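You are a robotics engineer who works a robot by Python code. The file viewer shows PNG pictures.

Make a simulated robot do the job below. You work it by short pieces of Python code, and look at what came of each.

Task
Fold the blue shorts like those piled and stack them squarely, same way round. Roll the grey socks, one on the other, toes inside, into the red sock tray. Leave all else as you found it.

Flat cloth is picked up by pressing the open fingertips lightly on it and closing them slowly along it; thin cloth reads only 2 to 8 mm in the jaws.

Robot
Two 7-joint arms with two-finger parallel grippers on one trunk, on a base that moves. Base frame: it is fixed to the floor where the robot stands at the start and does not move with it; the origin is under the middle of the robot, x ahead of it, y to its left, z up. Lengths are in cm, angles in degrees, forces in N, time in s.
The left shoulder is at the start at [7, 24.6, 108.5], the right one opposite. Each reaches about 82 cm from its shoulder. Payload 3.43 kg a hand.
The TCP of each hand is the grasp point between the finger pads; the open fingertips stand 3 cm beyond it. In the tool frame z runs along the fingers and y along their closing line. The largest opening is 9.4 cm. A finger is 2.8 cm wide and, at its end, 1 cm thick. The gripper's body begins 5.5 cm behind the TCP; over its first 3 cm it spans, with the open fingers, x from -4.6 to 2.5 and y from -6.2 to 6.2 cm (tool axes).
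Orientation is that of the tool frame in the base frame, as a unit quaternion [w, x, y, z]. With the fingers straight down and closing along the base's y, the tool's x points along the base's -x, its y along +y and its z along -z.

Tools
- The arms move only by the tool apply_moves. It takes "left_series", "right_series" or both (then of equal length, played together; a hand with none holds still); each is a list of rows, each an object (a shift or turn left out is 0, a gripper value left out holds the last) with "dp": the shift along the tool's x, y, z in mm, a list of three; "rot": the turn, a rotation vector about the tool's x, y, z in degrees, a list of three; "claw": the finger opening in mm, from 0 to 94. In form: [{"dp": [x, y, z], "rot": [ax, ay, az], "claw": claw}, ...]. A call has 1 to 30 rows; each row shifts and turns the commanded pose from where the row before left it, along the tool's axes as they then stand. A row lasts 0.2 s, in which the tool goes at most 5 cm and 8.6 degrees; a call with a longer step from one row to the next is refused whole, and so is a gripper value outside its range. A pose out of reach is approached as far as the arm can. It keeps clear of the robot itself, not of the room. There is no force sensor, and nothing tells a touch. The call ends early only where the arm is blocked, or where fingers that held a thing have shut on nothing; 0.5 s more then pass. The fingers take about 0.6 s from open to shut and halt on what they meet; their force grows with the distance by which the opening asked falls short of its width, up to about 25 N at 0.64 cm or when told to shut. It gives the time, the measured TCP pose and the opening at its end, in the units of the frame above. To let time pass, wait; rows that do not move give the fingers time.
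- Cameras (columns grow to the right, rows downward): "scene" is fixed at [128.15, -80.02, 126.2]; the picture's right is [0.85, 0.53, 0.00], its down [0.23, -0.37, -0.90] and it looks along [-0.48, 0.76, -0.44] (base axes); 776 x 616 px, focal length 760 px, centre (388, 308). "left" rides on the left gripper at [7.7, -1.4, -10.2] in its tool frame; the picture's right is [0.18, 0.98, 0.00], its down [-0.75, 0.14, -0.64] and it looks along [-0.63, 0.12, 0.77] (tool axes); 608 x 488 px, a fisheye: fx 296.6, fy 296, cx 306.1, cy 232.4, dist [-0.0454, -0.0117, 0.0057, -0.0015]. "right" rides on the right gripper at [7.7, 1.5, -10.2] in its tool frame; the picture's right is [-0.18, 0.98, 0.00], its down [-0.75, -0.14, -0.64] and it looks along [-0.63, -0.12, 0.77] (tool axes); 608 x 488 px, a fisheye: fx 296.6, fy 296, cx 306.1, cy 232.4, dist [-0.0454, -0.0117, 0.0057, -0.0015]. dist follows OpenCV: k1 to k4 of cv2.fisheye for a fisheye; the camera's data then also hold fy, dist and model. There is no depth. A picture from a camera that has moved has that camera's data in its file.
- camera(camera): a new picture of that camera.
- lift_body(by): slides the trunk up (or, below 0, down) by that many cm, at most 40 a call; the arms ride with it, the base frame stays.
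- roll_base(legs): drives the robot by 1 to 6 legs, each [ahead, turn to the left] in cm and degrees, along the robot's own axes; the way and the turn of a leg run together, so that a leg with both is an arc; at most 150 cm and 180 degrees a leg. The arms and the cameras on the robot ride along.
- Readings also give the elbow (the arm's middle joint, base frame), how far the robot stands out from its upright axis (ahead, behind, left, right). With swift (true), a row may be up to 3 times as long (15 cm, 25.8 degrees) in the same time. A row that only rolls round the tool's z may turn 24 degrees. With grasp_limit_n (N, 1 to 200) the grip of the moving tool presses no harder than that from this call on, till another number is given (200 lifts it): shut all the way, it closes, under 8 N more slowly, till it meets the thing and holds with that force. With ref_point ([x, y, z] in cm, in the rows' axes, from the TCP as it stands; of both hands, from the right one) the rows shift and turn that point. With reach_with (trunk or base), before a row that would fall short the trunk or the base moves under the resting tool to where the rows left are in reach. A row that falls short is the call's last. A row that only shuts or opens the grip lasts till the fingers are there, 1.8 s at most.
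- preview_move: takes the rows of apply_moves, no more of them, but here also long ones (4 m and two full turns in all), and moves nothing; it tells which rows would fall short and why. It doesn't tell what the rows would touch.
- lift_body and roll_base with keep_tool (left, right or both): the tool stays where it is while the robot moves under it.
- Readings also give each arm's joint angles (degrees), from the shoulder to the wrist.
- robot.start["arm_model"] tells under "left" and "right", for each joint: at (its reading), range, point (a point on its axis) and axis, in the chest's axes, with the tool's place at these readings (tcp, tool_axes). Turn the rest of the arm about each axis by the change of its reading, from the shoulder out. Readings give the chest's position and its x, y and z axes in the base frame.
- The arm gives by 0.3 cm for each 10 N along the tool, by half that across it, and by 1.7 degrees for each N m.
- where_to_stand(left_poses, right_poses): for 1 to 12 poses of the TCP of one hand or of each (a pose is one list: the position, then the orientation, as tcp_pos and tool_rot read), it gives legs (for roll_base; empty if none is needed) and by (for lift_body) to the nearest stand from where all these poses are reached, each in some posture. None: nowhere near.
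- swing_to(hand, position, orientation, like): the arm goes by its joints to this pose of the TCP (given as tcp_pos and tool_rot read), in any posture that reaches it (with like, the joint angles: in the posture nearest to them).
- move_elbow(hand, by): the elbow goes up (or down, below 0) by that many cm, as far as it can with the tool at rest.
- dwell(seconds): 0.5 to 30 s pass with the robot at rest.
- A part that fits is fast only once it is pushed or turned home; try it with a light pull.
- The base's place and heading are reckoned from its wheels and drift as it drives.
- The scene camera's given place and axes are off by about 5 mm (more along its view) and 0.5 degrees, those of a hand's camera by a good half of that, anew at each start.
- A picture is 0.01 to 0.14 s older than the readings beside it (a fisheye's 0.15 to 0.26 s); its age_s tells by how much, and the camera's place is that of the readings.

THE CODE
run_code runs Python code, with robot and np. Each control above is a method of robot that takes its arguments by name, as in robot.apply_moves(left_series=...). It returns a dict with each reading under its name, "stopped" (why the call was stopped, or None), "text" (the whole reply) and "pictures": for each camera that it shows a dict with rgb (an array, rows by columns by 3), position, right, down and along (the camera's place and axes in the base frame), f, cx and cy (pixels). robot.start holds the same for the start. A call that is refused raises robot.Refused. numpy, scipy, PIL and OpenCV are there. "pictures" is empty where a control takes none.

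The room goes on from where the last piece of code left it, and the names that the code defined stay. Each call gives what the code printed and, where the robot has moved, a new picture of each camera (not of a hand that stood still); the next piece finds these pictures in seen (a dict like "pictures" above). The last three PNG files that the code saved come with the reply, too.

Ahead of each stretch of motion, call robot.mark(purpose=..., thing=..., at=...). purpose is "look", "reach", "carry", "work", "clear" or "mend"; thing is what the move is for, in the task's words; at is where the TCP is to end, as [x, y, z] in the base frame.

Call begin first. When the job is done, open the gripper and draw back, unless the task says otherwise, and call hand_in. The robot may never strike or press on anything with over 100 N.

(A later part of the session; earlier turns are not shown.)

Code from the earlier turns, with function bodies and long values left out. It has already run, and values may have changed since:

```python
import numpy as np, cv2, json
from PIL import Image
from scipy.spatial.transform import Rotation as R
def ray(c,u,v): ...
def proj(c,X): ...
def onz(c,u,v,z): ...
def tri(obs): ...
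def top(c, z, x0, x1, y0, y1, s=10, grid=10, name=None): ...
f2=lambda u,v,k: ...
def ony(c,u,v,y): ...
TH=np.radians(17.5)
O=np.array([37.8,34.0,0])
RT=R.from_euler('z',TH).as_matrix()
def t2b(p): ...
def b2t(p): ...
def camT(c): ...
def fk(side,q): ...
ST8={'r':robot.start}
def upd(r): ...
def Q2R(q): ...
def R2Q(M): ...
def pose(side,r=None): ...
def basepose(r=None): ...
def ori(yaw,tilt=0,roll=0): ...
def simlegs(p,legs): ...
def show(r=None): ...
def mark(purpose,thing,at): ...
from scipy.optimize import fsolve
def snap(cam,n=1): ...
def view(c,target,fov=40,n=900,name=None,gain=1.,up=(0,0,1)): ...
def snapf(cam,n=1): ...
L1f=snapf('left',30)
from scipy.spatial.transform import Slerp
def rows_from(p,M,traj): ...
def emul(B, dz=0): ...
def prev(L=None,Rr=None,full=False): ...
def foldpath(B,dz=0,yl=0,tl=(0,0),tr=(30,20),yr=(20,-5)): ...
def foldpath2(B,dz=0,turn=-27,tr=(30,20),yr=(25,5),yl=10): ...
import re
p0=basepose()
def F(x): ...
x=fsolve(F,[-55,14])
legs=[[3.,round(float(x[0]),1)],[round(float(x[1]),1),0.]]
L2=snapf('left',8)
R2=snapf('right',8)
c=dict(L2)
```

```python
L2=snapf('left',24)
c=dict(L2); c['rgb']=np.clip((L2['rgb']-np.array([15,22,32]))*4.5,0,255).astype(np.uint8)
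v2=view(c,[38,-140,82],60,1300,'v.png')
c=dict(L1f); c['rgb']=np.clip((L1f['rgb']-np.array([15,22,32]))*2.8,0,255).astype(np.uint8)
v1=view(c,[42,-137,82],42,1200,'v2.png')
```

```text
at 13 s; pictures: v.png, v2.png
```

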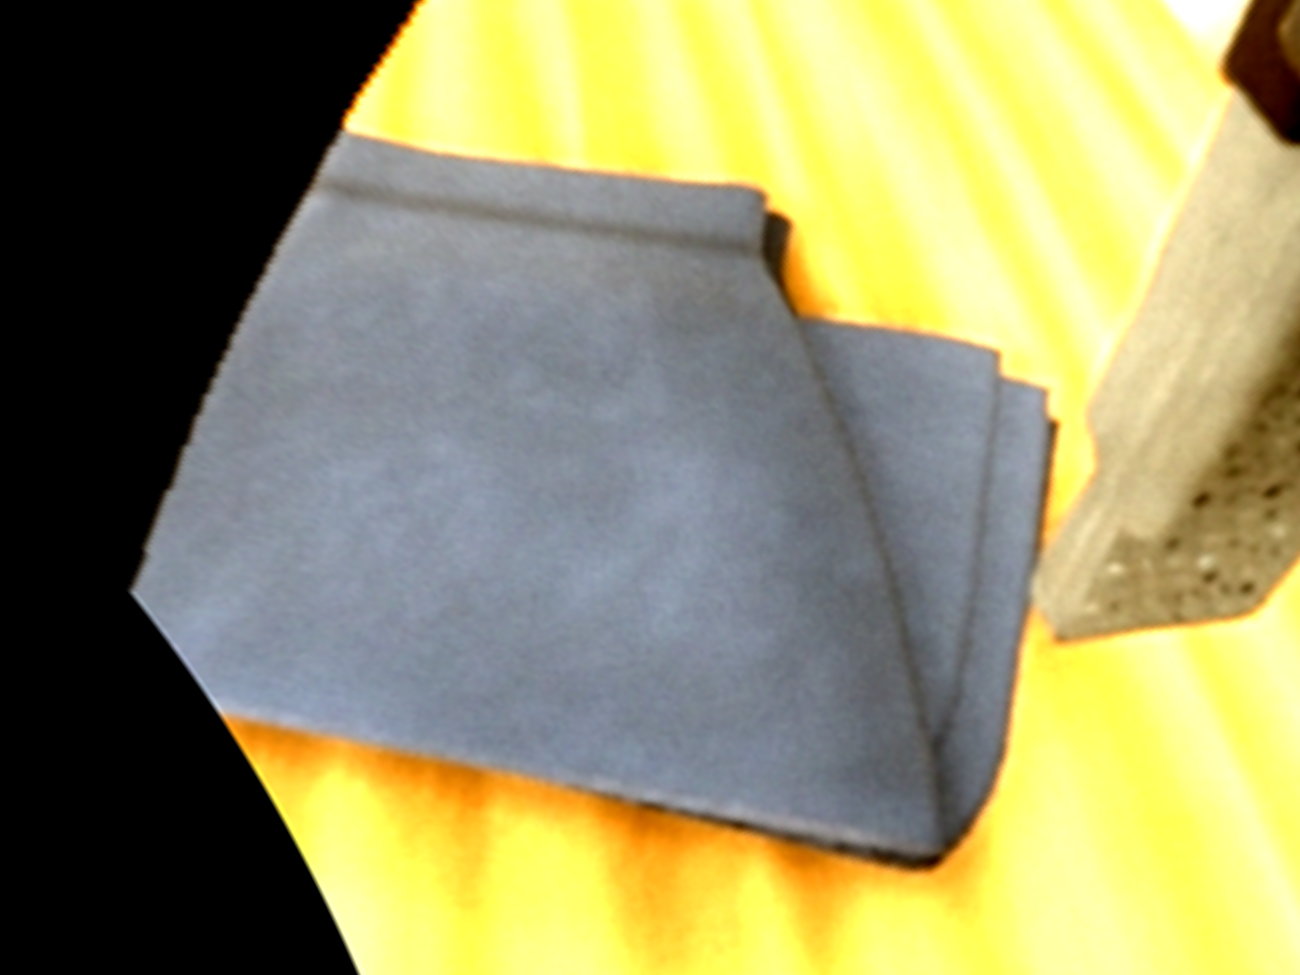

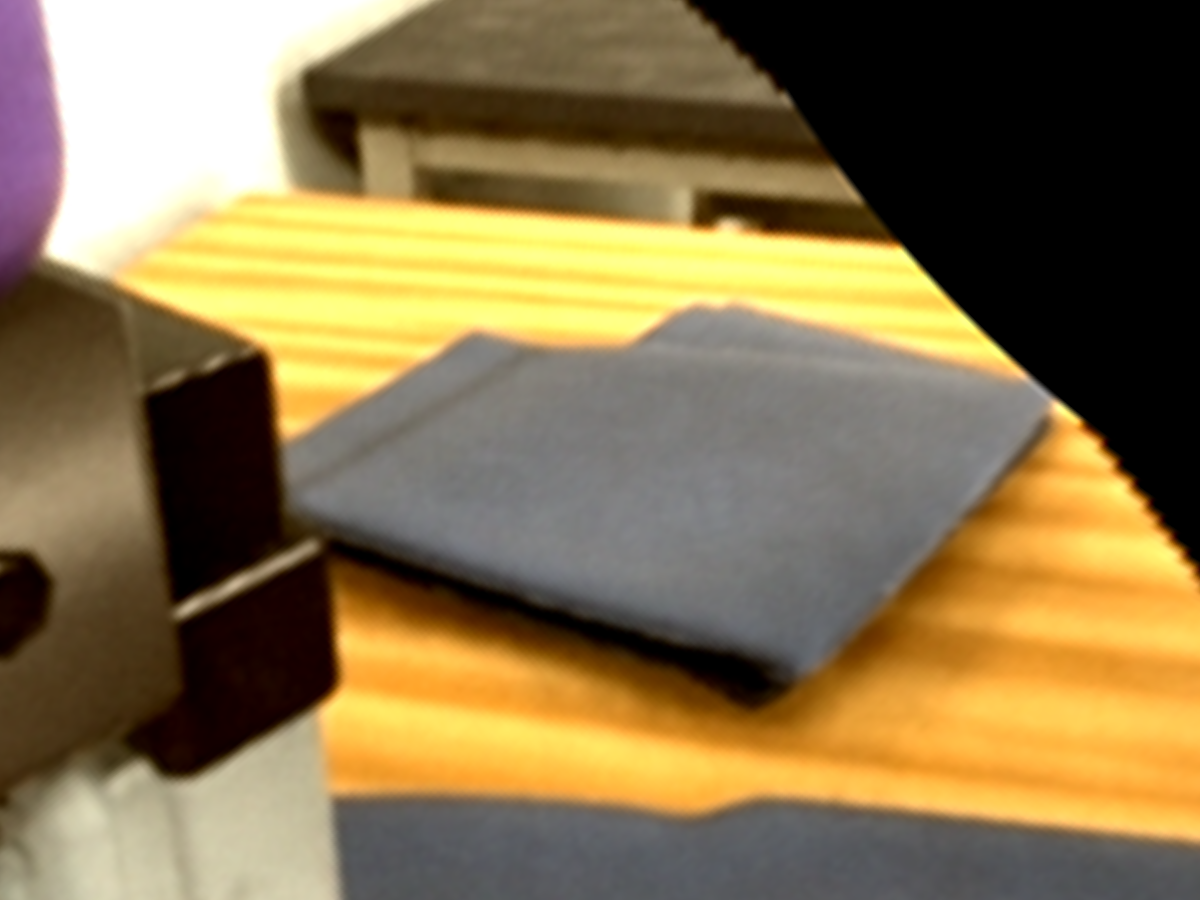

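```python
print('waist',tri([(v2,765,190),(v1,475,333)]))
print('seam',tri([(v2,762,252),(v1,525,349)]))
print('hem',tri([(v2,1000,352),(v1,700,306)]))
print('hem2',tri([(v2,1047,390),(v1,735,304)]))
print('notch',tri([(v2,798,318),(v1,635,345)]))
print('near right',tri([(v2,940,850),(v1,1050,402)]))
print('table corner',tri([(L2,529,292),(v1,250,195)]))
p0=basepose(); legs=[[3.,122.]]; print(simlegs(p0,legs))
mark('reach','blue shorts',[17,-58,103])
r=upd(robot.roll_base(legs=legs)); show()
L3=snap('left',4); R3=snap('right',4)
top(L3,80.5,-5,80,-125,5,9,name='tl.png');top(R3,80.5,-5,80,-160,-30,9,name='tr.png');
```

```text
waist (array([  51.05, -145.37,   83.55]), array([0.61, 0.61]))
seam (array([  48.27, -145.  ,   82.98]), array([0.4, 0.4]))
hem (array([  41.61, -152.78,   83.2 ]), array([0.74, 0.74]))
hem2 (array([  40.03, -154.17,   82.88]), array([0.68, 0.68]))
notch (array([  43.16, -145.59,   83.82]), array([0.71, 0.71]))
near right (array([  24.05, -147.02,   82.39]), array([0.63, 0.63]))
table corner (array([  73.89, -166.02,   82.48]), array([1.03, 1.03]))
[ -12.89906257 -106.02448181   37.3       ]
t 18.4 stopped None base [ -12.6 -106.5   34.8] chest z 108.48
left [  7.11 -58.26 102.75] z [ 0.  0. -1.] y [-0.57  0.82  0.  ] w 9.4 q [169.5, -15.8, -14.1, 113.9, 40.0, -71.4, -1.9] elbow [-11. -83. 136.]
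right [ 21.62 -96.96 103.03] z [ 0.  0. -1.] y [-0.57  0.82 -0.  ] w 9.4 q [150.8, 42.0, 57.2, 129.1, -21.4, -91.2, 95.8] elbow [  27. -130.  128.]
at 18 s; pictures: scene, right, left, tl.png, tr.png
```

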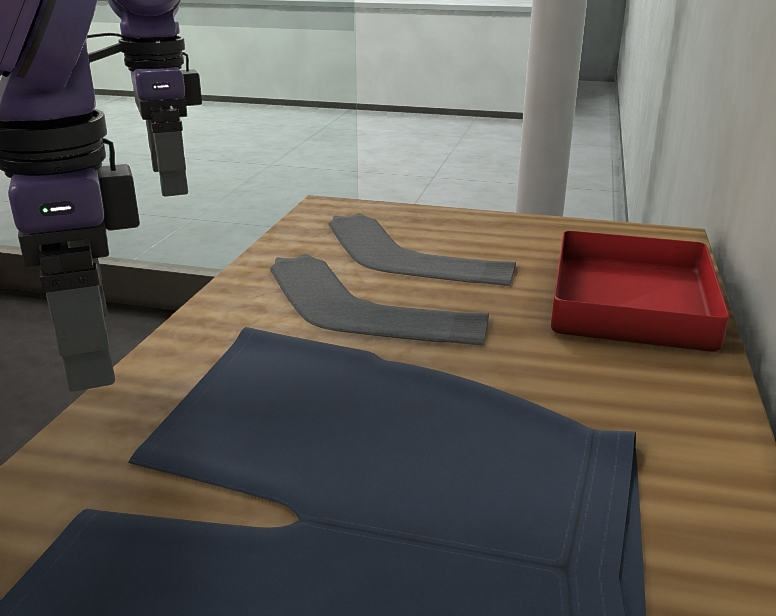

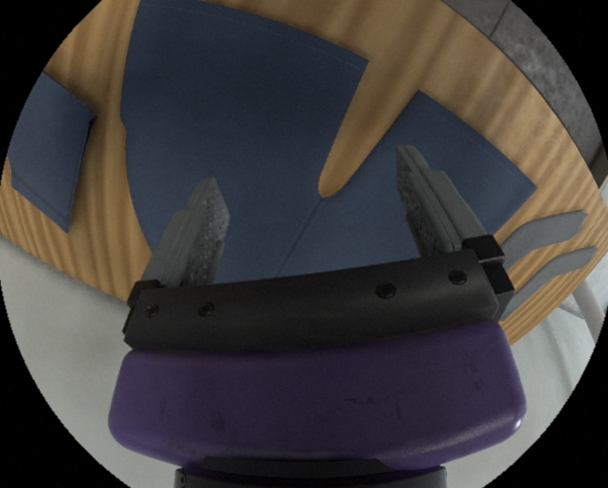

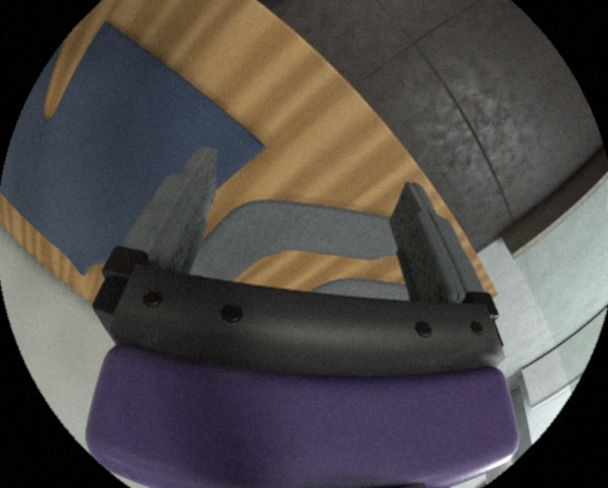

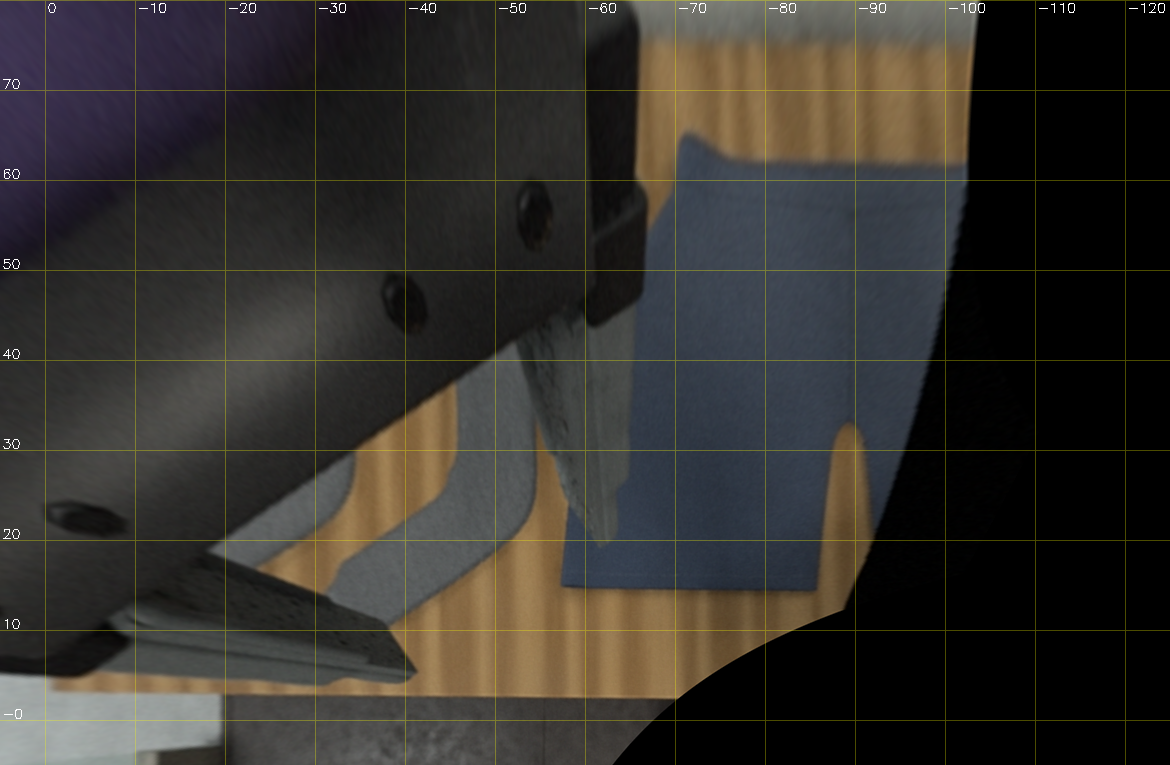

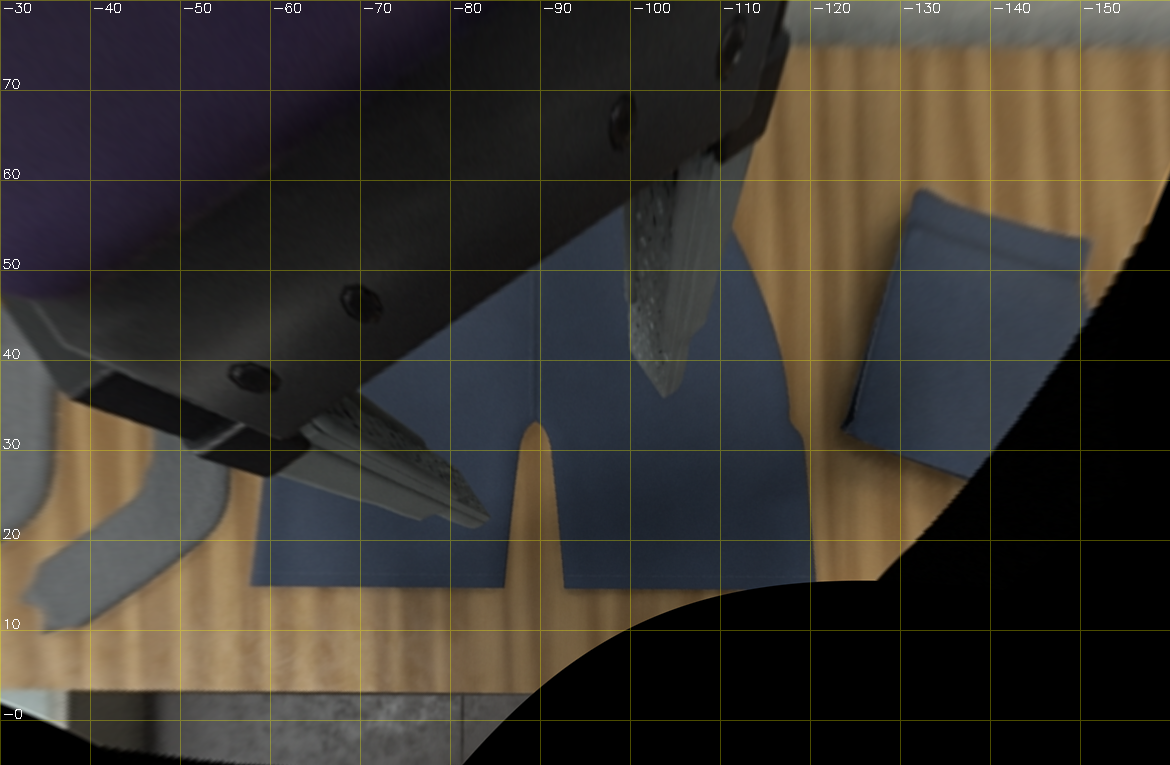

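```python
def crop(c,u,v,h=14,k=12):
    im=cv2.getRectSubPix(np.ascontiguousarray(c['rgb']).astype(np.uint8),(2*h+1,2*h+1),(float(u),float(v)))
    im=cv2.resize(im,None,fx=k,fy=k,interpolation=cv2.INTER_CUBIC); im=np.clip(im*1.5,0,255).astype(np.uint8)
    m=int((h+.5)*k); cv2.drawMarker(im,(m,m),(255,0,0),cv2.MARKER_CROSS,14,1); return im
def maskblue(rgb):
    f=rgb.astype(np.float32); return (f[...,2]-f[...,0])/(f.sum(-1)+30)
# height by matching the top views of two cameras over a patch
def zscan(c1,c2,box,zs,s=8,feat=None):
    out=[]
    for z in zs:
        A=top(c1,z,*box,s,grid=0).astype(np.float32); B=top(c2,z,*box,s,grid=0).astype(np.float32)
        fa=feat(A) if feat else A.mean(-1); fb=feat(B) if feat else B.mean(-1)
        if not feat:
            fa=cv2.GaussianBlur(fa,(0,0),2)-cv2.GaussianBlur(fa,(0,0),20); fb=cv2.GaussianBlur(fb,(0,0),2)-cv2.GaussianBlur(fb,(0,0),20)
        out.append(np.corrcoef(fa.ravel(),fb.ravel())[0,1])
    i=int(np.argmax(out)); return round(float(zs[i]),2),round(out[i],3)
zs=np.arange(78,82.5,.05)
print('wood',zscan(L3,R3,(4.5,13,-72,-52),zs),zscan(L3,R3,(4.5,13,-56,-42),zs))
print('cloth',zscan(L3,R3,(13,18,-62,-56),zs,feat=maskblue),zscan(L3,R3,(14,22,-87,-82),zs,feat=maskblue),zscan(L3,R3,(28,36,-92,-86),zs,feat=maskblue))
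pts=[[14.9,-57.6,80.5],[14.6,-85.9,80.5],[33.1,-89.4,80.5]]
Image.fromarray(np.vstack([np.hstack([crop(c,*proj(c,p)) for p in pts]) for c in (L3,R3)])).save('c.png')
```

```text
wood (79.45, np.float64(0.928)) (79.15, np.float64(0.942))
cloth (79.95, np.float64(0.991)) (80.15, np.float64(0.968)) (80.35, np.float64(0.989))
at 18 s; pictures: c.png
```

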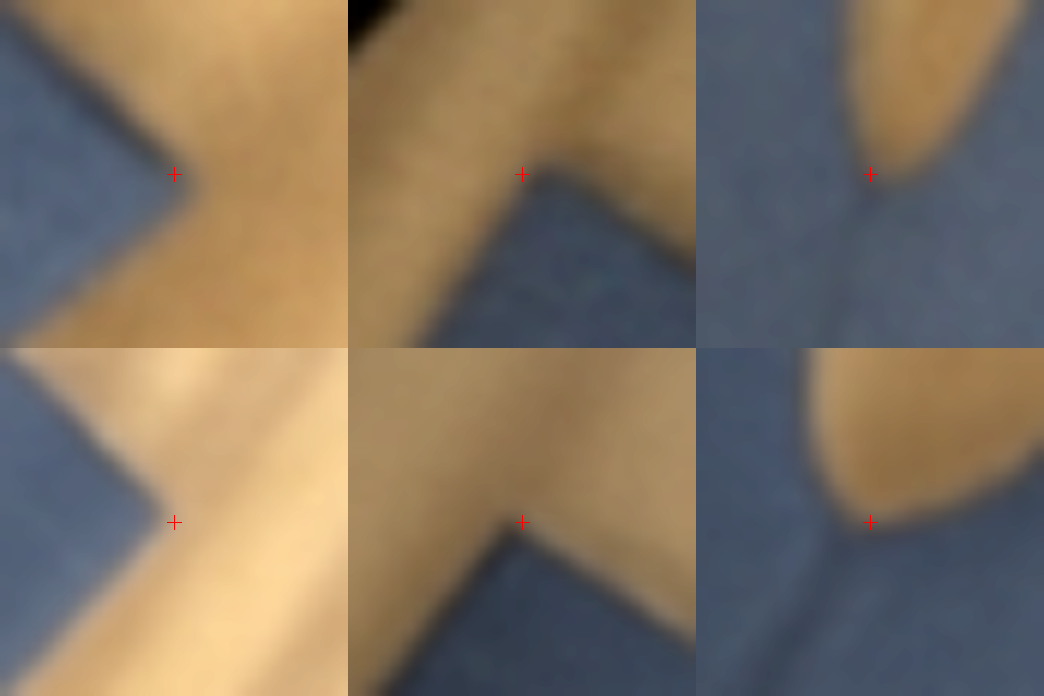

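```python
O0,RT0=O.copy(),RT.copy()
def reframe(d,th,c=(30,-88)):
    # things are seen at told = R(th)(true-c)+c+d ; make them read true again
    global O,TH,RT
    c=np.array([c[0],c[1],0.]); d=np.array([d[0],d[1],0.]); Rz=R.from_euler('z',th,degrees=True).as_matrix()
    O=t2b(c+d-Rz@c); TH+=np.radians(th); RT=R.from_euler('z',TH).as_matrix()
def camT(c):
    o,Rt=(O,RT) if c.get('model')=='fisheye' else (O0,RT0)
    d=dict(c); d['position']=(np.array(c['position'])-o)@Rt
    for k in('right','down','along'): d[k]=np.array(c[k])@Rt
    return d
reframe((2.0,-1.1),-0.45); show()
L3=snap('left',4); R3=snap('right',4); S3=snap('scene',2)
print('waist corner',tri([(S3,635.5,431.5),(L3,82,274)]))
ZT=79.7
def tip2tcp(tip,M):
    # tip: the middle of the lowest edge of the fingertips
    x=M[:,0]; low=-np.sign(x[2])*1.25*x if abs(x[2])>0.02 else 0*x
    return np.array(tip,float)-low-3*M[:,2]
for a,b,yw,tl in [(56.5,-70,15,35),(56.5,-70,25,35),(56.5,-70,20,40),(55.5,-69.5,20,35),(56.5,-70,10,40)]:
    M=ori(yw,tl); p=tip2tcp([a,b,ZT],M)
    print(a,b,yw,tl,p.round(1),prev(None,[(p+[-3,-2,8],M,None),(p,M,None)])[:230])
```

```text
t 18.4 stopped None base [ -14.5 -105.7   35.2] chest z 108.48
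left [  4.87 -57.36 102.75] z [ 0.  0. -1.] y [-0.58  0.82  0.  ] w 9.4 q [169.5, -15.8, -14.1, 113.9, 40.0, -71.4, -1.9] elbow [-13. -82. 136.]
right [ 19.69 -95.94 103.03] z [ 0.  0. -1.] y [-0.58  0.82 -0.  ] w 9.4 q [150.8, 42.0, 57.2, 129.1, -21.4, -91.2, 95.8] elbow [  26. -129.  128.]
waist corner (array([ 59.88, -69.5 ,  81.98]), array([0.02, 0.02]))
56.5 -70 15 35 [ 55.8 -70.2  82.9] right hand would fall short: row 2 (row 2: the arm is stretched; short by 2.2 cm and 0.0 degrees; no clear posture reaches the last pose from here; it does with the base 10.0 cm ahead and 0.0 to the left; it does with the tool tur
56.5 -70 25 35 [ 55.9 -70.3  82.9] every row is in reach
56.5 -70 20 40 [ 55.6 -70.3  82.8] every row is in reach
55.5 -69.5 20 35 [ 54.8 -69.7  82.9] right hand would fall short: row 2 (row 2: the arm is stretched; short by 0.6 cm and 0.0 degrees; the last pose is in reach with the trunk moved by -5.0 cm; with reach_with the robot looks for a place from which the rows are in re
56.5 -70 10 40 [ 55.5 -70.2  82.8] right hand would fall short: row 2 (row 2: the arm is stretched; short by 1.4 cm and 0.0 degrees; the last pose is in reach with the trunk moved by -5.0 cm; with reach_with the robot looks for a place from which the rows are in re
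at 18 s; pictures: scene
```

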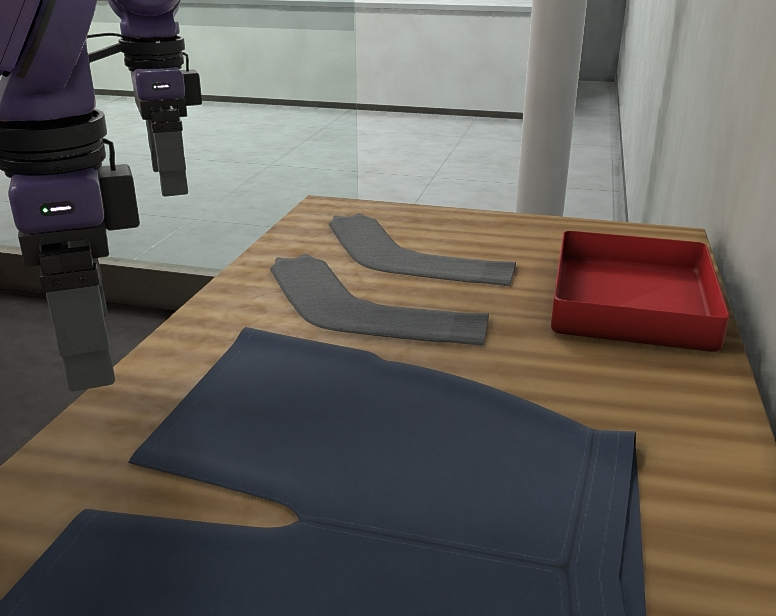

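```python
def foldpath3(B,turn=-30,thmax=0.60,rl=20):
    E=emul(B,0); L=[];Rr=[]
    M=ori(15,35); p=tip2tcp([57,-70,ZT],M)
    L.append((*E([15,-58,92],ori(0)),None)); Rr.append((*E(p+[-3,-2,8],M),None))
    for s in np.linspace(0,1,8):
        th=s*np.pi*thmax
        M2=ori(0,0,-rl*s)
        L.append((*E(np.array([16.5+3.5*s,-88.4+29.5*np.cos(th),ZT+20*np.sin(th)-7*s**3])-3*M2[:,2],M2),None))
        M2=ori(15-20*s,35-10*s)
        Rr.append((*E(tip2tcp([57,-88.4+18*np.cos(np.pi*s),ZT+13*np.sin(np.pi*s)+s],M2),M2),None))
    L.append(L[-1]); Rr.append((*E([47,-116,97],ori(10,15)),None))
    E=emul([B[0],B[1],B[2]+turn],0)
    L.append((*E([16.5,-118.,84],ori(0)),None)); Rr.append(Rr[-1])
    return L,Rr
for legs in ([[2,6]],[[3,4]],[[3,8]],[[4,2]]):
    B=simlegs(basepose(),legs)
    for rl in (0,20):
        t=prev(*foldpath3(B,turn=-33,rl=rl)); print(legs,B.round(1),rl,re.sub(r'; (no clear|another|it does|with reach).*','',t),'\n')
```

```text
[[2, 6]] [ -12.9 -104.5   41.3] 0 left hand would fall short: row 9 (row 9: the arm would meet the robot's body; short by 4.8 cm and 0.0 degrees; the last pose is in reach with the trunk moved by 10.0 cm 

[[2, 6]] [ -12.9 -104.5   41.3] 20 left hand would fall short: row 11 (row 11: the arm would meet the robot's body; short by 11.1 cm and 39.0 degrees; the last pose is in reach with the trunk moved by 10.0 cm 

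[[3, 4]] [ -12.1 -103.9   39.3] 0 left hand would fall short: row 9 (row 9: the arm would meet the robot's body; short by 2.9 cm and 0.0 degrees; the last pose is in reach with the trunk moved by 10.0 cm 

[[3, 4]] [ -12.1 -103.9   39.3] 20 left hand would fall short: row 11 (row 11: the arm would meet the robot's body; short by 10.3 cm and 36.0 degrees; the last pose is in reach with the trunk moved by 10.0 cm 

[[3, 8]] [ -12.2 -103.8   43.2] 0 left hand would fall short: row 9 (row 9: the arm would meet the robot's body; short by 5.8 cm and 0.0 degrees; the last pose is in reach with the trunk moved by 5.0 cm 

[[3, 8]] [ -12.2 -103.8   43.2] 20 left hand would fall short: row 9 (row 9: the arm would meet the robot's body; short by 0.8 cm and 0.0 degrees; the last pose is in reach with the trunk moved by 5.0 cm 

[[4, 2]] [ -11.3 -103.4   37.2] 0 left hand would fall short: row 9 (row 9: the arm would meet the robot's body; short by 1.5 cm and 0.0 degrees; the last pose is in reach with the trunk moved by 10.0 cm 

[[4, 2]] [ -11.3 -103.4   37.2] 20 left hand would fall short: row 11 (row 11: the arm would meet the robot's body; short by 9.4 cm and 32.0 degrees; the last pose is in reach with the trunk moved by 10.0 cm
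at 18 s; pictures: scene
```

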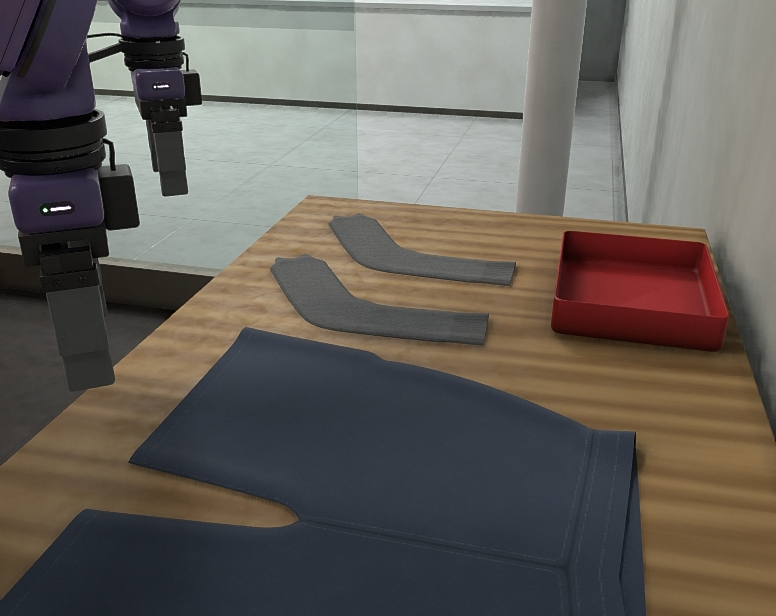

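```python
from scipy.interpolate import PchipInterpolator, CubicSpline
CMD={}
def cur(side): return CMD.get(side) or pose(side)
def path(side,wps,n,ease=True,ts=None,start=None):
    # wps: (pos, M, claw or None); a smooth path through them, n rows
    p0,M0=start or cur(side)
    ps=np.array([p0]+[np.array(w[0],float) for w in wps]); Ms=[M0]+[w[1] for w in wps]
    if ts is None:
        d=[max(np.linalg.norm(ps[i+1]-ps[i]),np.degrees(R.from_matrix(Ms[i].T@Ms[i+1]).magnitude())*.5,.05) for i in range(len(wps))]
        ts=np.r_[0,np.cumsum(d)]
    ts=np.array(ts,float)/ts[-1]
    fp=PchipInterpolator(ts,ps) if len(wps)>1 else (lambda t: ps[0]+(ps[1]-ps[0])*t)
    sl=Slerp(ts,R.from_matrix(Ms))
    ws=[ST8.get(side+'_claw',94.)]
    for w in wps: ws.append(ws[-1] if w[2] is None else w[2])
    u=np.arange(1,n+1)/n
    if ease: u=.5*u+.5*(3*u**2-2*u**3)
    out=[]; use=any(w[2] is not None for w in wps)
    for t in np.clip(u,0,1): out.append((np.array(fp(t)),sl(t).as_matrix(),float(np.interp(t,ts,ws)) if use else None))
    return out
def run(L=None,Rr=None,check=True,**kw):
    a={}
    for s,T in(('left',L),('right',Rr)):
        if T: a[s+'_series']=rows_from(*cur(s),T)
    if check:
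        t=robot.preview_move(**a)['text']
        if 'every row is in reach' not in t: print('NOT RUN:',t); return None
    r=upd(robot.apply_moves(**a,**kw))
    for s,T in(('left',L),('right',Rr)):
        if T:
            ws=[w for _,_,w in T if w is not None]
            if ws: ST8[s+'_claw']=ws[-1]
            p,M=pose(s); e=p-T[-1][0]; print(s,'err',e.round(2),round(np.degrees(R.from_matrix(M.T@T[-1][1]).magnitude()),2))
            if r['stopped'] or np.linalg.norm(e)>1.5: CMD.pop(s,None)
            else: CMD[s]=(T[-1][0],T[-1][1])
    show(); return r
def roll(legs,**kw):
    CMD.clear(); r=upd(robot.roll_base(legs=[[float(a),float(b)] for a,b in legs],**kw)); show(); return r
mark('reach','blue shorts',[16.5,-58.5,88])
roll([[4,2]])
MR=ori(17,35); pR=tip2tcp([57,-70.3,ZT],MR)
run(path('left',[([16.0,-58.5,88.5],ori(0),56)],13), path('right',[(pR+[-5,-5,11],ori(20,30),70),(pR+[-1,-.6,6],MR,56)],13))
L4=snap('left',4); R4=snap('right',4)
top(L4,80.2,0,45,-85,-35,20,grid=5,name='tl.png');top(R4,80.2,40,75,-95,-45,20,grid=5,name='tr.png');
```

```text
t 20.0 stopped None base [ -11.6 -102.6   36.8] chest z 108.48
left [  6.37 -54.47 102.81] z [ 0.  0. -1.] y [-0.6  0.8  0. ] w 9.4 q [169.5, -15.8, -14.1, 113.9, 40.0, -71.4, -1.9] elbow [-10. -80. 136.]
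right [ 22.49 -92.54 103.06] z [ 0.  0. -1.] y [-0.6  0.8 -0. ] w 9.4 q [150.8, 42.0, 57.2, 129.2, -21.4, -91.2, 95.8] elbow [  29. -125.  128.]
left err [ 0.05  0.09 -0.05] 0.37
right err [ 0.05  0.07 -0.11] 0.41
t 23.2 stopped None base [ -11.6 -102.6   36.8] chest z 108.48
left [ 16.05 -58.41  88.45] z [ 0.    0.01 -1.  ] y [-0.    1.    0.01] w 5.6 q [147.4, -12.2, 1.7, 106.2, 26.5, -47.6, -27.2] elbow [ -3. -73. 131.]
right [ 55.38 -71.03  88.76] z [ 0.55  0.16 -0.82] y [-0.29  0.96 -0.  ] w 5.6 q [107.0, 9.7, 47.5, 58.4, -71.9, -61.8, 89.8] elbow [  33. -104.  115.]
at 23 s; pictures: scene, right, left, tl.png, tr.png
```

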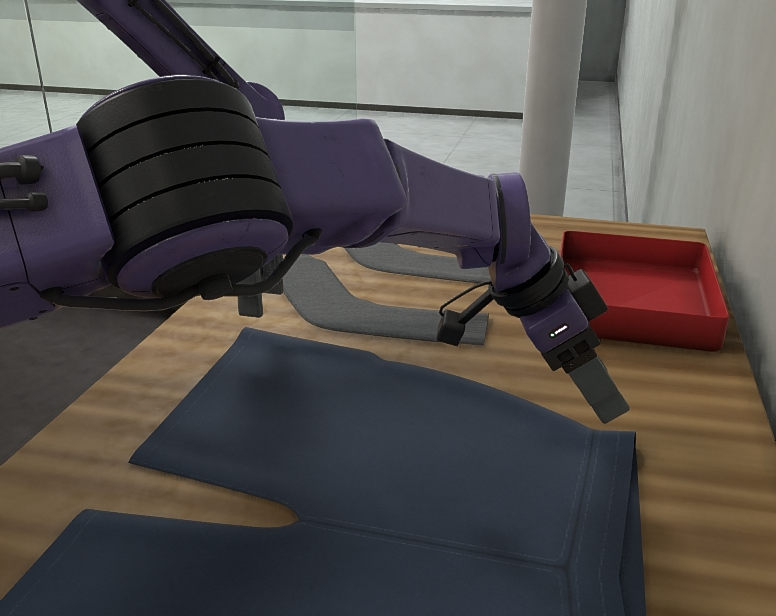

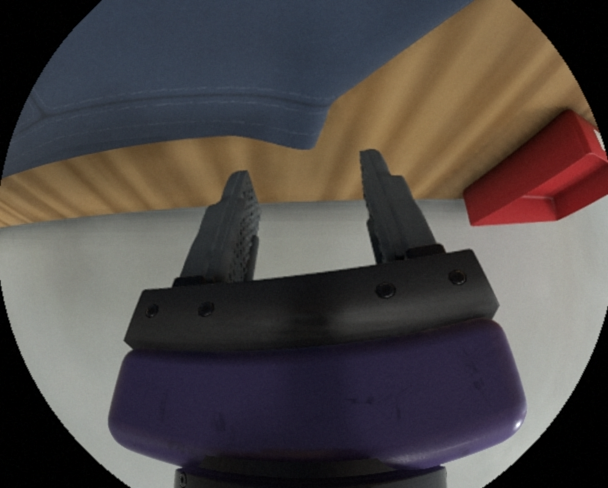

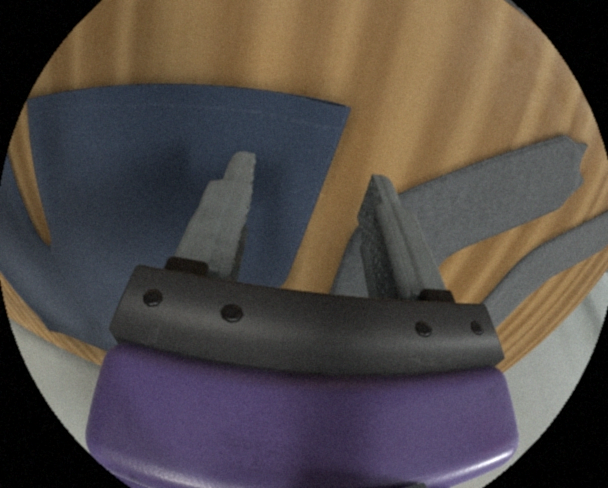

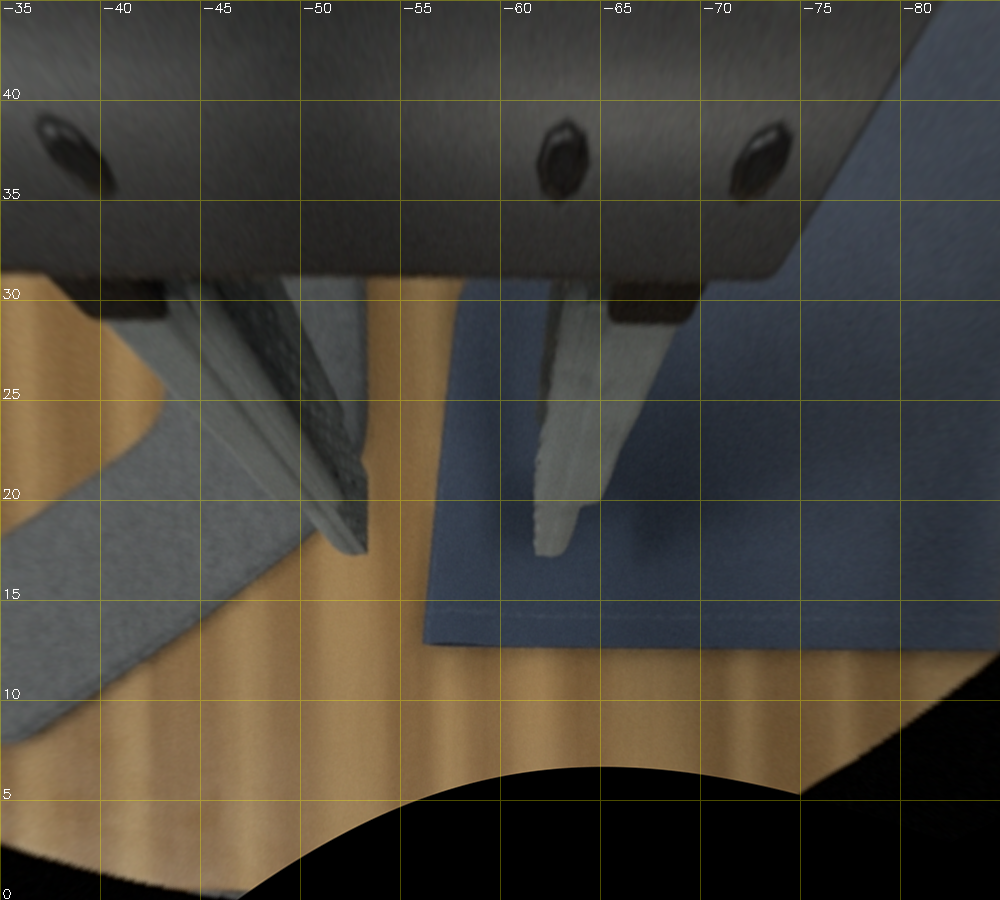

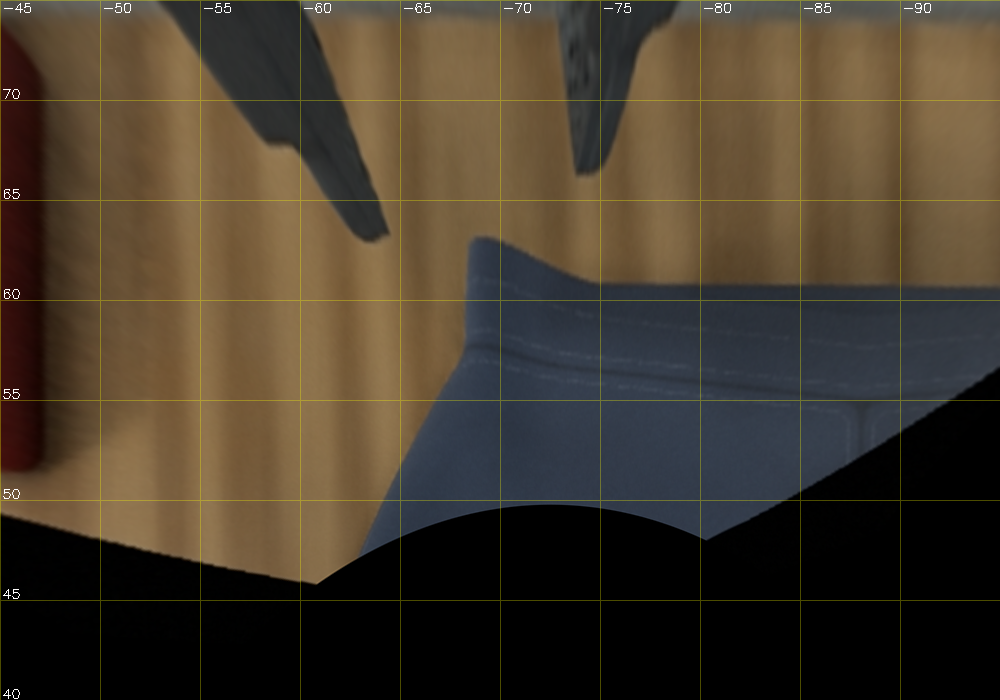

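```python
def zscan2(c1,c2,box,zs,s=8,m=1.5):
    # best height with a free shift between the two views
    best=[]
    def feat(A):
        f=A.astype(np.float32).mean(-1); return cv2.GaussianBlur(f,(0,0),2)-cv2.GaussianBlur(f,(0,0),20)
    for z in zs:
        A=feat(top(c1,z,*box,s,grid=0)); B=feat(top(c2,z,box[0]-.3,box[1]+.3,box[2]-m,box[3]+m,s,grid=0))
        res=cv2.matchTemplate(B,A,cv2.TM_CCOEFF_NORMED); _,mx,_,loc=cv2.minMaxLoc(res); best.append((round(mx,4),round(z,2),loc[0]/s-m))
    return max(best)
zs=np.arange(78.5,81.5,.05)
print(zscan2(L4,L3,(7,11,-70,-45),zs,16),zscan2(L4,R3,(7,11,-70,-45),zs,16),zscan2(L4,S3,(7,11,-70,-45),zs,16))
print(zscan(L4,L3,(7,11,-70,-45),zs),zscan(L4,R3,(7,11,-70,-45),zs),zscan(L4,S3,(7,11,-70,-45),zs))
print('waist corner',tri([(R4,311,149),(L3,82,274),(S3,635.5,431.5)]), 'band',tri([(R4,330,106),(S3,595,429)]))
print('hem corner',tri([(L4,350,107),(R3,537,187),(L3,265,147)]))
ims=[]
for c,s in((L4,'left'),(R4,'right')):
    p,M=pose(s); im=cv2.resize(c['rgb'][100:260,190:430],None,fx=5,fy=5,interpolation=cv2.INTER_CUBIC)
    for sy in(-1,1):
        for dx in(-1.4,1.4):
            for dy in (2.8,3.8):
                uv=proj(c,p+M@[dx,sy*dy,3]); cv2.circle(im,(int((uv[0]-190+.5)*5),int((uv[1]-100+.5)*5)),3,(255,0,0),-1)
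    ims.append(im)
Image.fromarray(np.vstack(ims)).save('c.png')
```

```text
(0.9733, np.float64(80.55), 0.1875) (0.9401, np.float64(80.65), 1.5) (0.7202, np.float64(80.0), -0.0625)
(80.65, np.float64(0.967)) (79.3, np.float64(0.898)) (80.0, np.float64(0.784))
waist corner (array([ 59.91, -69.44,  82.05]), array([0.18, 0.11, 0.07])) band (array([ 56.16, -68.8 ,  81.34]), array([0.18, 0.18]))
hem corner (array([ 12.77, -56.21,  79.97]), array([0.11, 0.15, 0.09]))
at 23 s; pictures: c.png
```

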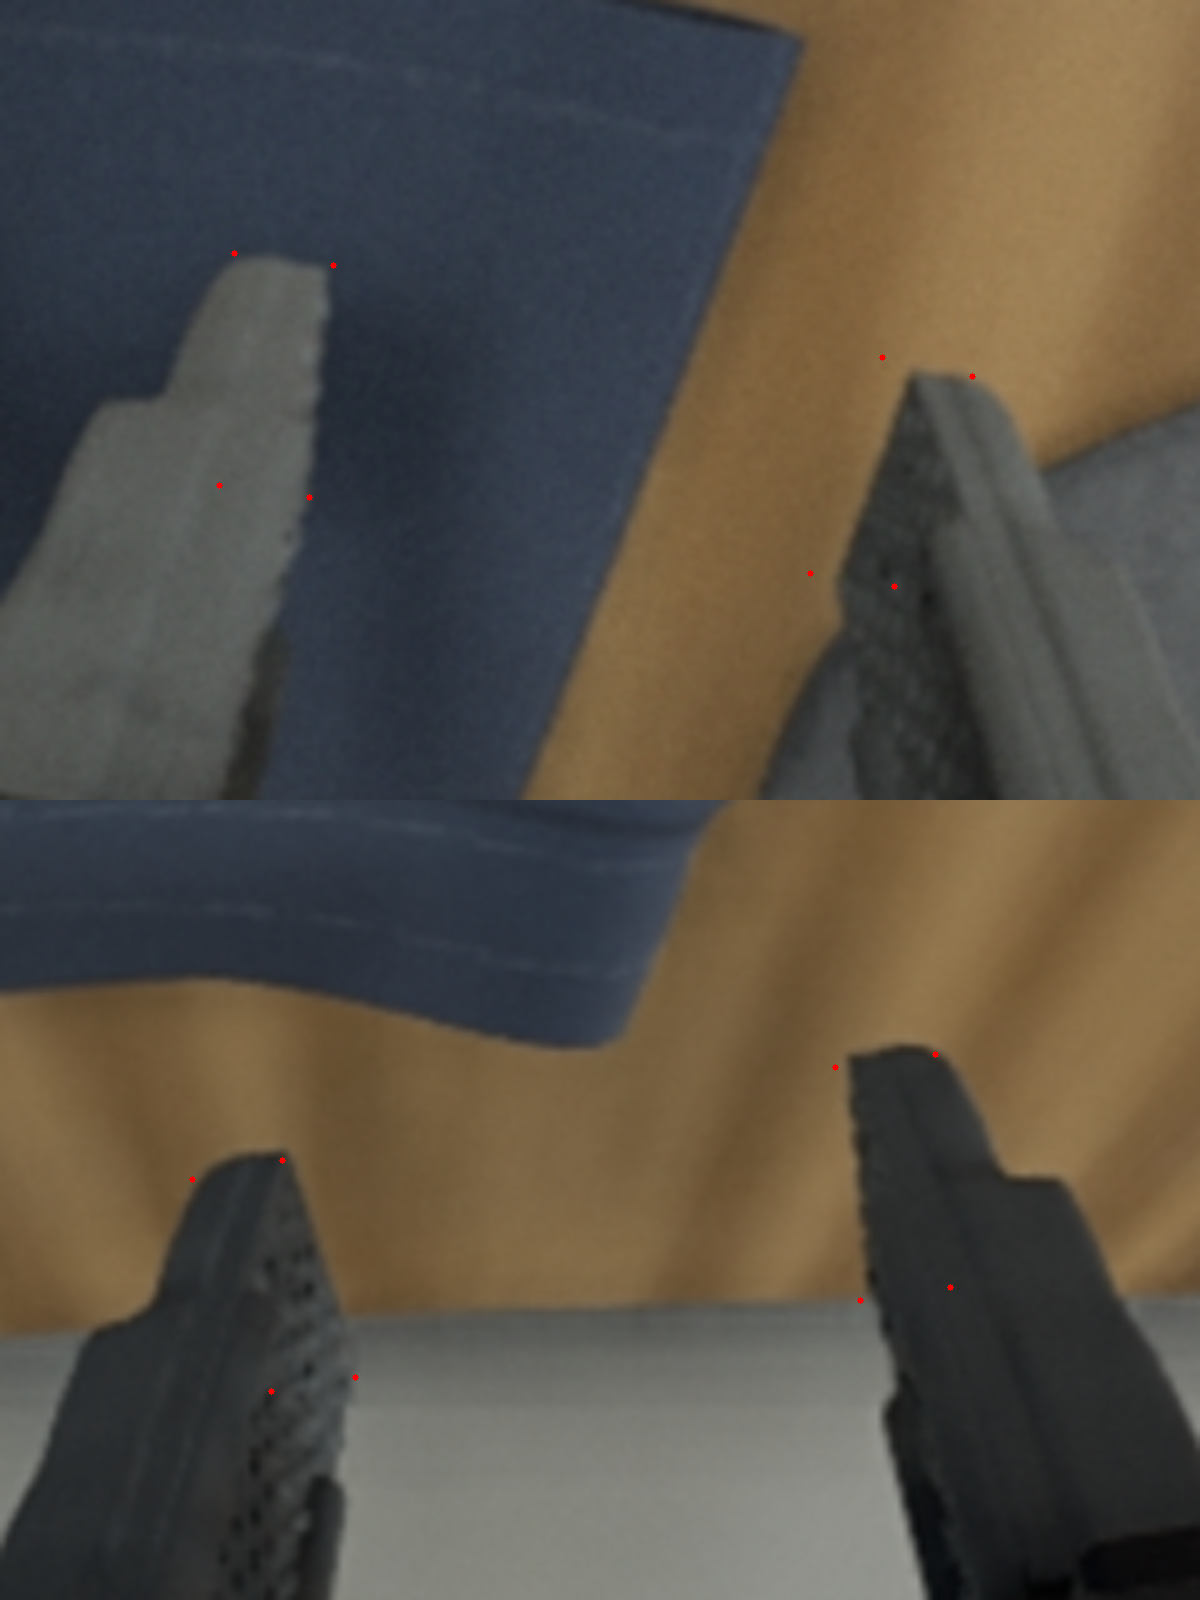

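```python
ML=ori(-3); gL=np.array([16.2,-58.5]); gR=np.array([57.2,-70.3])
def tcpL(z): return tip2tcp([*gL,z],ML)
def tcpR(z): return tip2tcp([*gR,z],MR)
mark('reach','blue shorts',tcpL(80.2))
r=run(path('left',[(tcpL(80.8),ML,50)],6),path('right',[(tcpR(80.8),MR,50)],6))
e0={s:(pose(s)[0]-CMD[s][0])[2] for s in('left','right')}
z={'left':80.8,'right':80.8}; done={'left':False,'right':False}
for i in range(3):
    for s in z:
        if not done[s]: z[s]-=.35
    r=run([(tcpL(z['left']),ML,None)],[(tcpR(z['right']),MR,None)],check=False)
    for s in z:
        e=(pose(s)[0]-CMD[s][0])[2]-e0[s]; print('   ',s,round(z[s],2),round(e,2))
        if e>.12: done[s]=True
    if all(done.values()): break
```

```text
left err [ 0.11  0.12 -0.1 ] 0.3
right err [ 0.05  0.08 -0.16] 0.3
t 25.2 stopped None base [ -11.6 -102.6   36.8] chest z 108.48
left [ 16.31 -58.38  83.7 ] z [ 0.  0. -1.] y [0.05 1.   0.  ] w 5.01 q [140.0, -11.8, 1.8, 104.6, 23.9, -41.1, -31.2] elbow [ -1. -72. 128.]
right [ 56.58 -70.43  83.81] z [ 0.55  0.16 -0.82] y [-0.29  0.96 -0.  ] w 5.01 q [99.7, 6.1, 45.7, 49.5, -72.7, -57.1, 86.5] elbow [  32. -102.  111.]
left err [ 0.05  0.1  -0.08] 0.3
right err [0.03 0.07 0.04] 0.26
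t 26.0 stopped None base [ -11.6 -102.6   36.8] chest z 108.48
left [ 16.25 -58.4   83.37] z [ 0.  0. -1.] y [0.05 1.   0.  ] w 5.01 q [139.5, -11.8, 1.8, 104.5, 23.8, -40.5, -31.4] elbow [ -1. -71. 128.]
right [ 56.57 -70.43  83.66] z [ 0.55  0.16 -0.82] y [-0.29  0.96 -0.  ] w 5.01 q [99.4, 5.9, 45.5, 49.2, -72.8, -56.9, 86.6] elbow [  32. -102.  111.]
    left 80.45 0.02
    right 80.45 0.2
left err [0.05 0.09 0.17] 0.26
right err [0.02 0.06 0.05] 0.26
t 26.4 stopped None base [ -11.6 -102.6   36.8] chest z 108.49
left [ 16.25 -58.41  83.27] z [ 0.  0. -1.] y [0.05 1.   0.  ] w 5.01 q [139.3, -11.7, 1.8, 104.5, 23.8, -40.3, -31.5] elbow [ -1. -71. 128.]
right [ 56.55 -70.44  83.67] z [ 0.55  0.16 -0.82] y [-0.29  0.96 -0.  ] w 4.99 q [99.4, 5.9, 45.5, 49.2, -72.8, -57.0, 86.6] elbow [  32. -102.  111.]
    left 80.1 0.27
    right 80.45 0.21
at 26 s; pictures: scene, right, left
```

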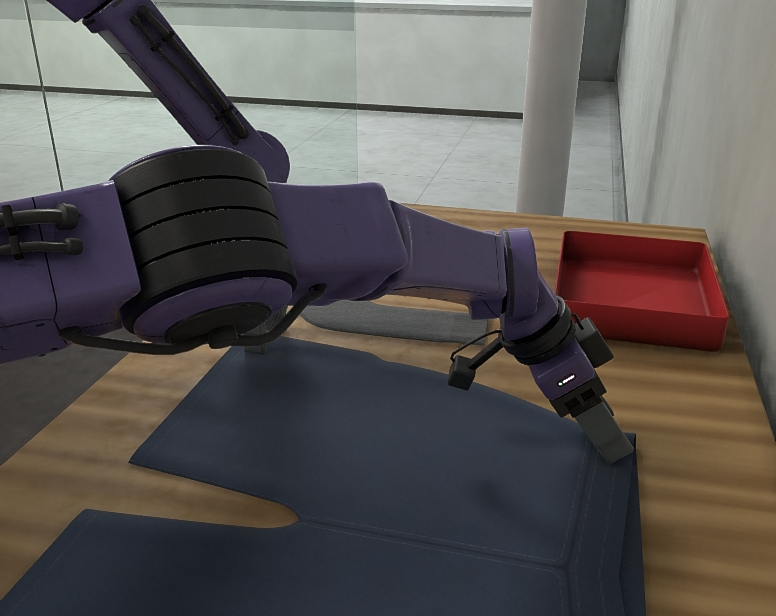

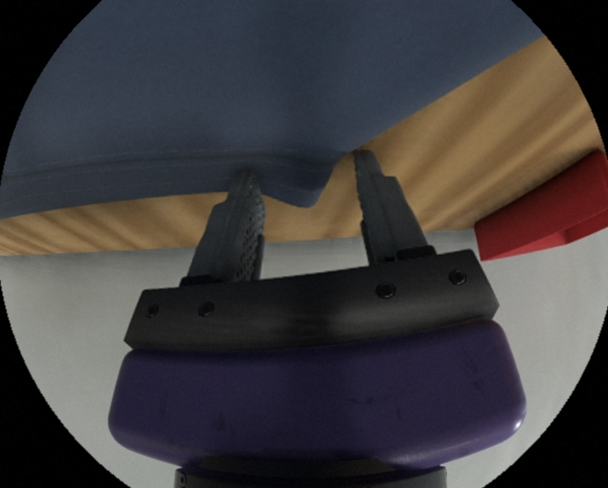

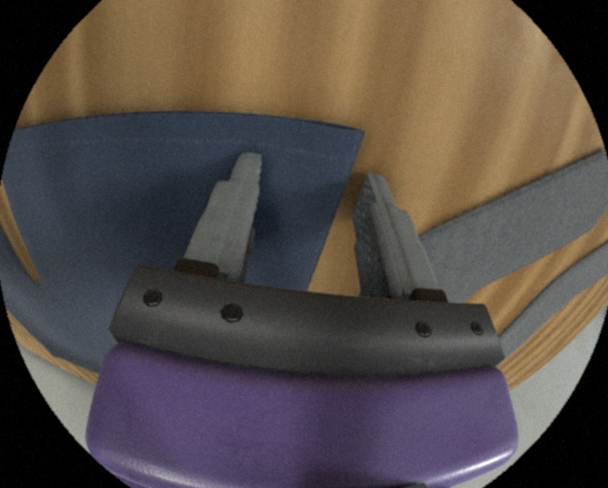

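```python
ZT=80.27
def closing(side,w0,shift_dir,k=1.,ws=None,dz=0.):
    p,M=cur(side); ws=ws or list(np.arange(w0-6,5,-6))+[0,0,0]
    return [(p+np.array(shift_dir)*k*(w0-max(w,5))/20+[0,0,dz*min(1,(i+1)/3)],M,float(w)) for i,w in enumerate(ws)]
mark('work','blue shorts',cur('left')[0]+[0,-2.2,0])
r=run(closing('left',50,-ML[:,1],dz=.05),closing('right',50,-MR[:,1]),check=False)
```

```text
left err [0.11 0.16 0.32] 0.33
right err [-0.12  0.12  0.08] 0.13
t 28.7 stopped None base [ -11.6 -102.6   36.8] chest z 108.44
left [ 16.19 -60.58  83.47] z [ 0.  0. -1.] y [0.05 1.   0.  ] w 0.75 q [141.5, -13.6, 4.1, 107.1, 24.3, -39.2, -30.0] elbow [ -1. -73. 129.]
right [ 57.07 -72.53  83.7 ] z [ 0.55  0.17 -0.82] y [-0.29  0.96  0.  ] w 0.43 q [101.8, 10.4, 45.1, 55.9, -76.3, -55.3, 88.9] elbow [  34. -104.  112.]
at 29 s; pictures: scene, right, left
```

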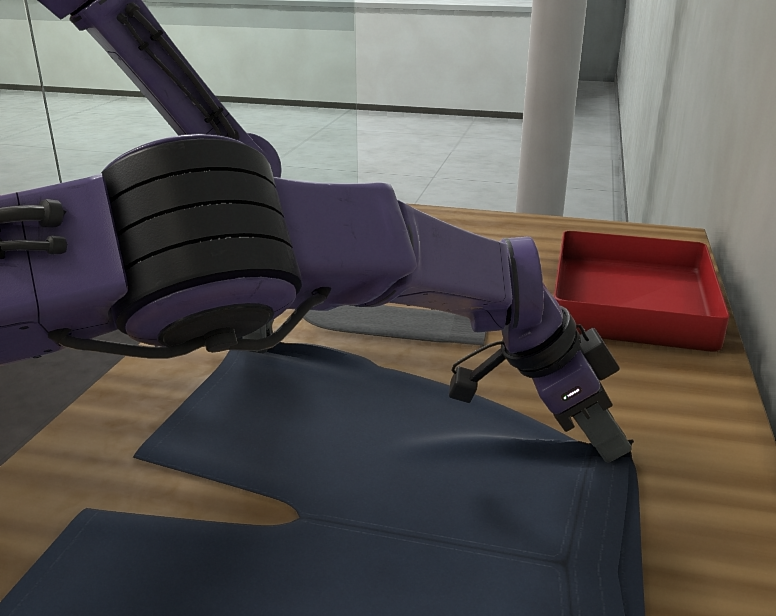

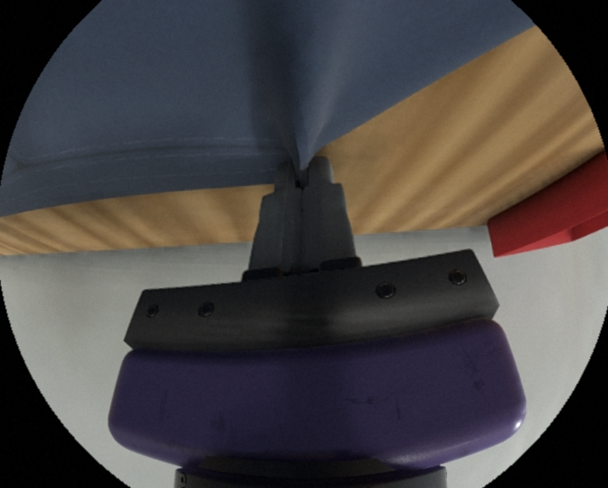

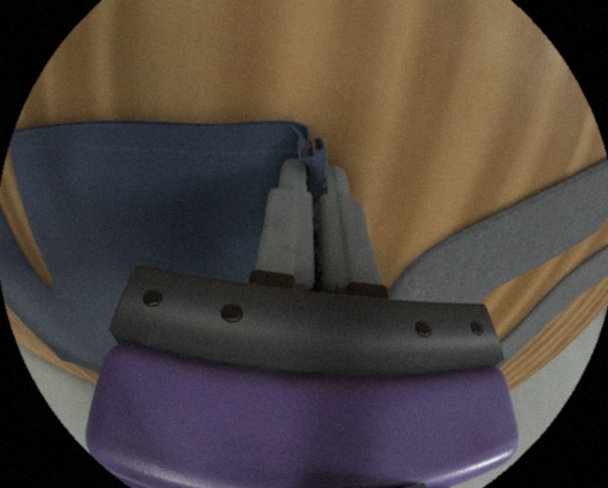

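```python
def zoom(c,u0,v0,u1,v1,k=6,g=1.6):
    return np.clip(cv2.resize(c['rgb'][v0:v1,u0:u1].astype(np.float32),None,fx=k,fy=k,interpolation=cv2.INTER_CUBIC)*g,0,255).astype(np.uint8)
L5=snapf('left',6); R5=snapf('right',6); S5=snapf('scene',3)
Image.fromarray(np.vstack([zoom(L5,220,100,400,210),zoom(R5,220,100,400,210),zoom(S5,500,390,680,500)])).save('c.png')
pl0,_=cur('left'); pr0,_=cur('right'); print(pl0,pr0)
tl0=pl0+3*ML[:,2]; tr0=pr0+3*MR[:,2]+1.25*MR[:,0]; print(tl0,tr0)
```

```text
[ 16.0822441  -60.74691645  83.15      ] [ 57.19149346 -72.65540716  83.62442668]
[ 16.0822441  -60.74691645  80.15      ] [ 57.85783634 -72.4516857   80.45      ]
at 29 s; pictures: c.png
```

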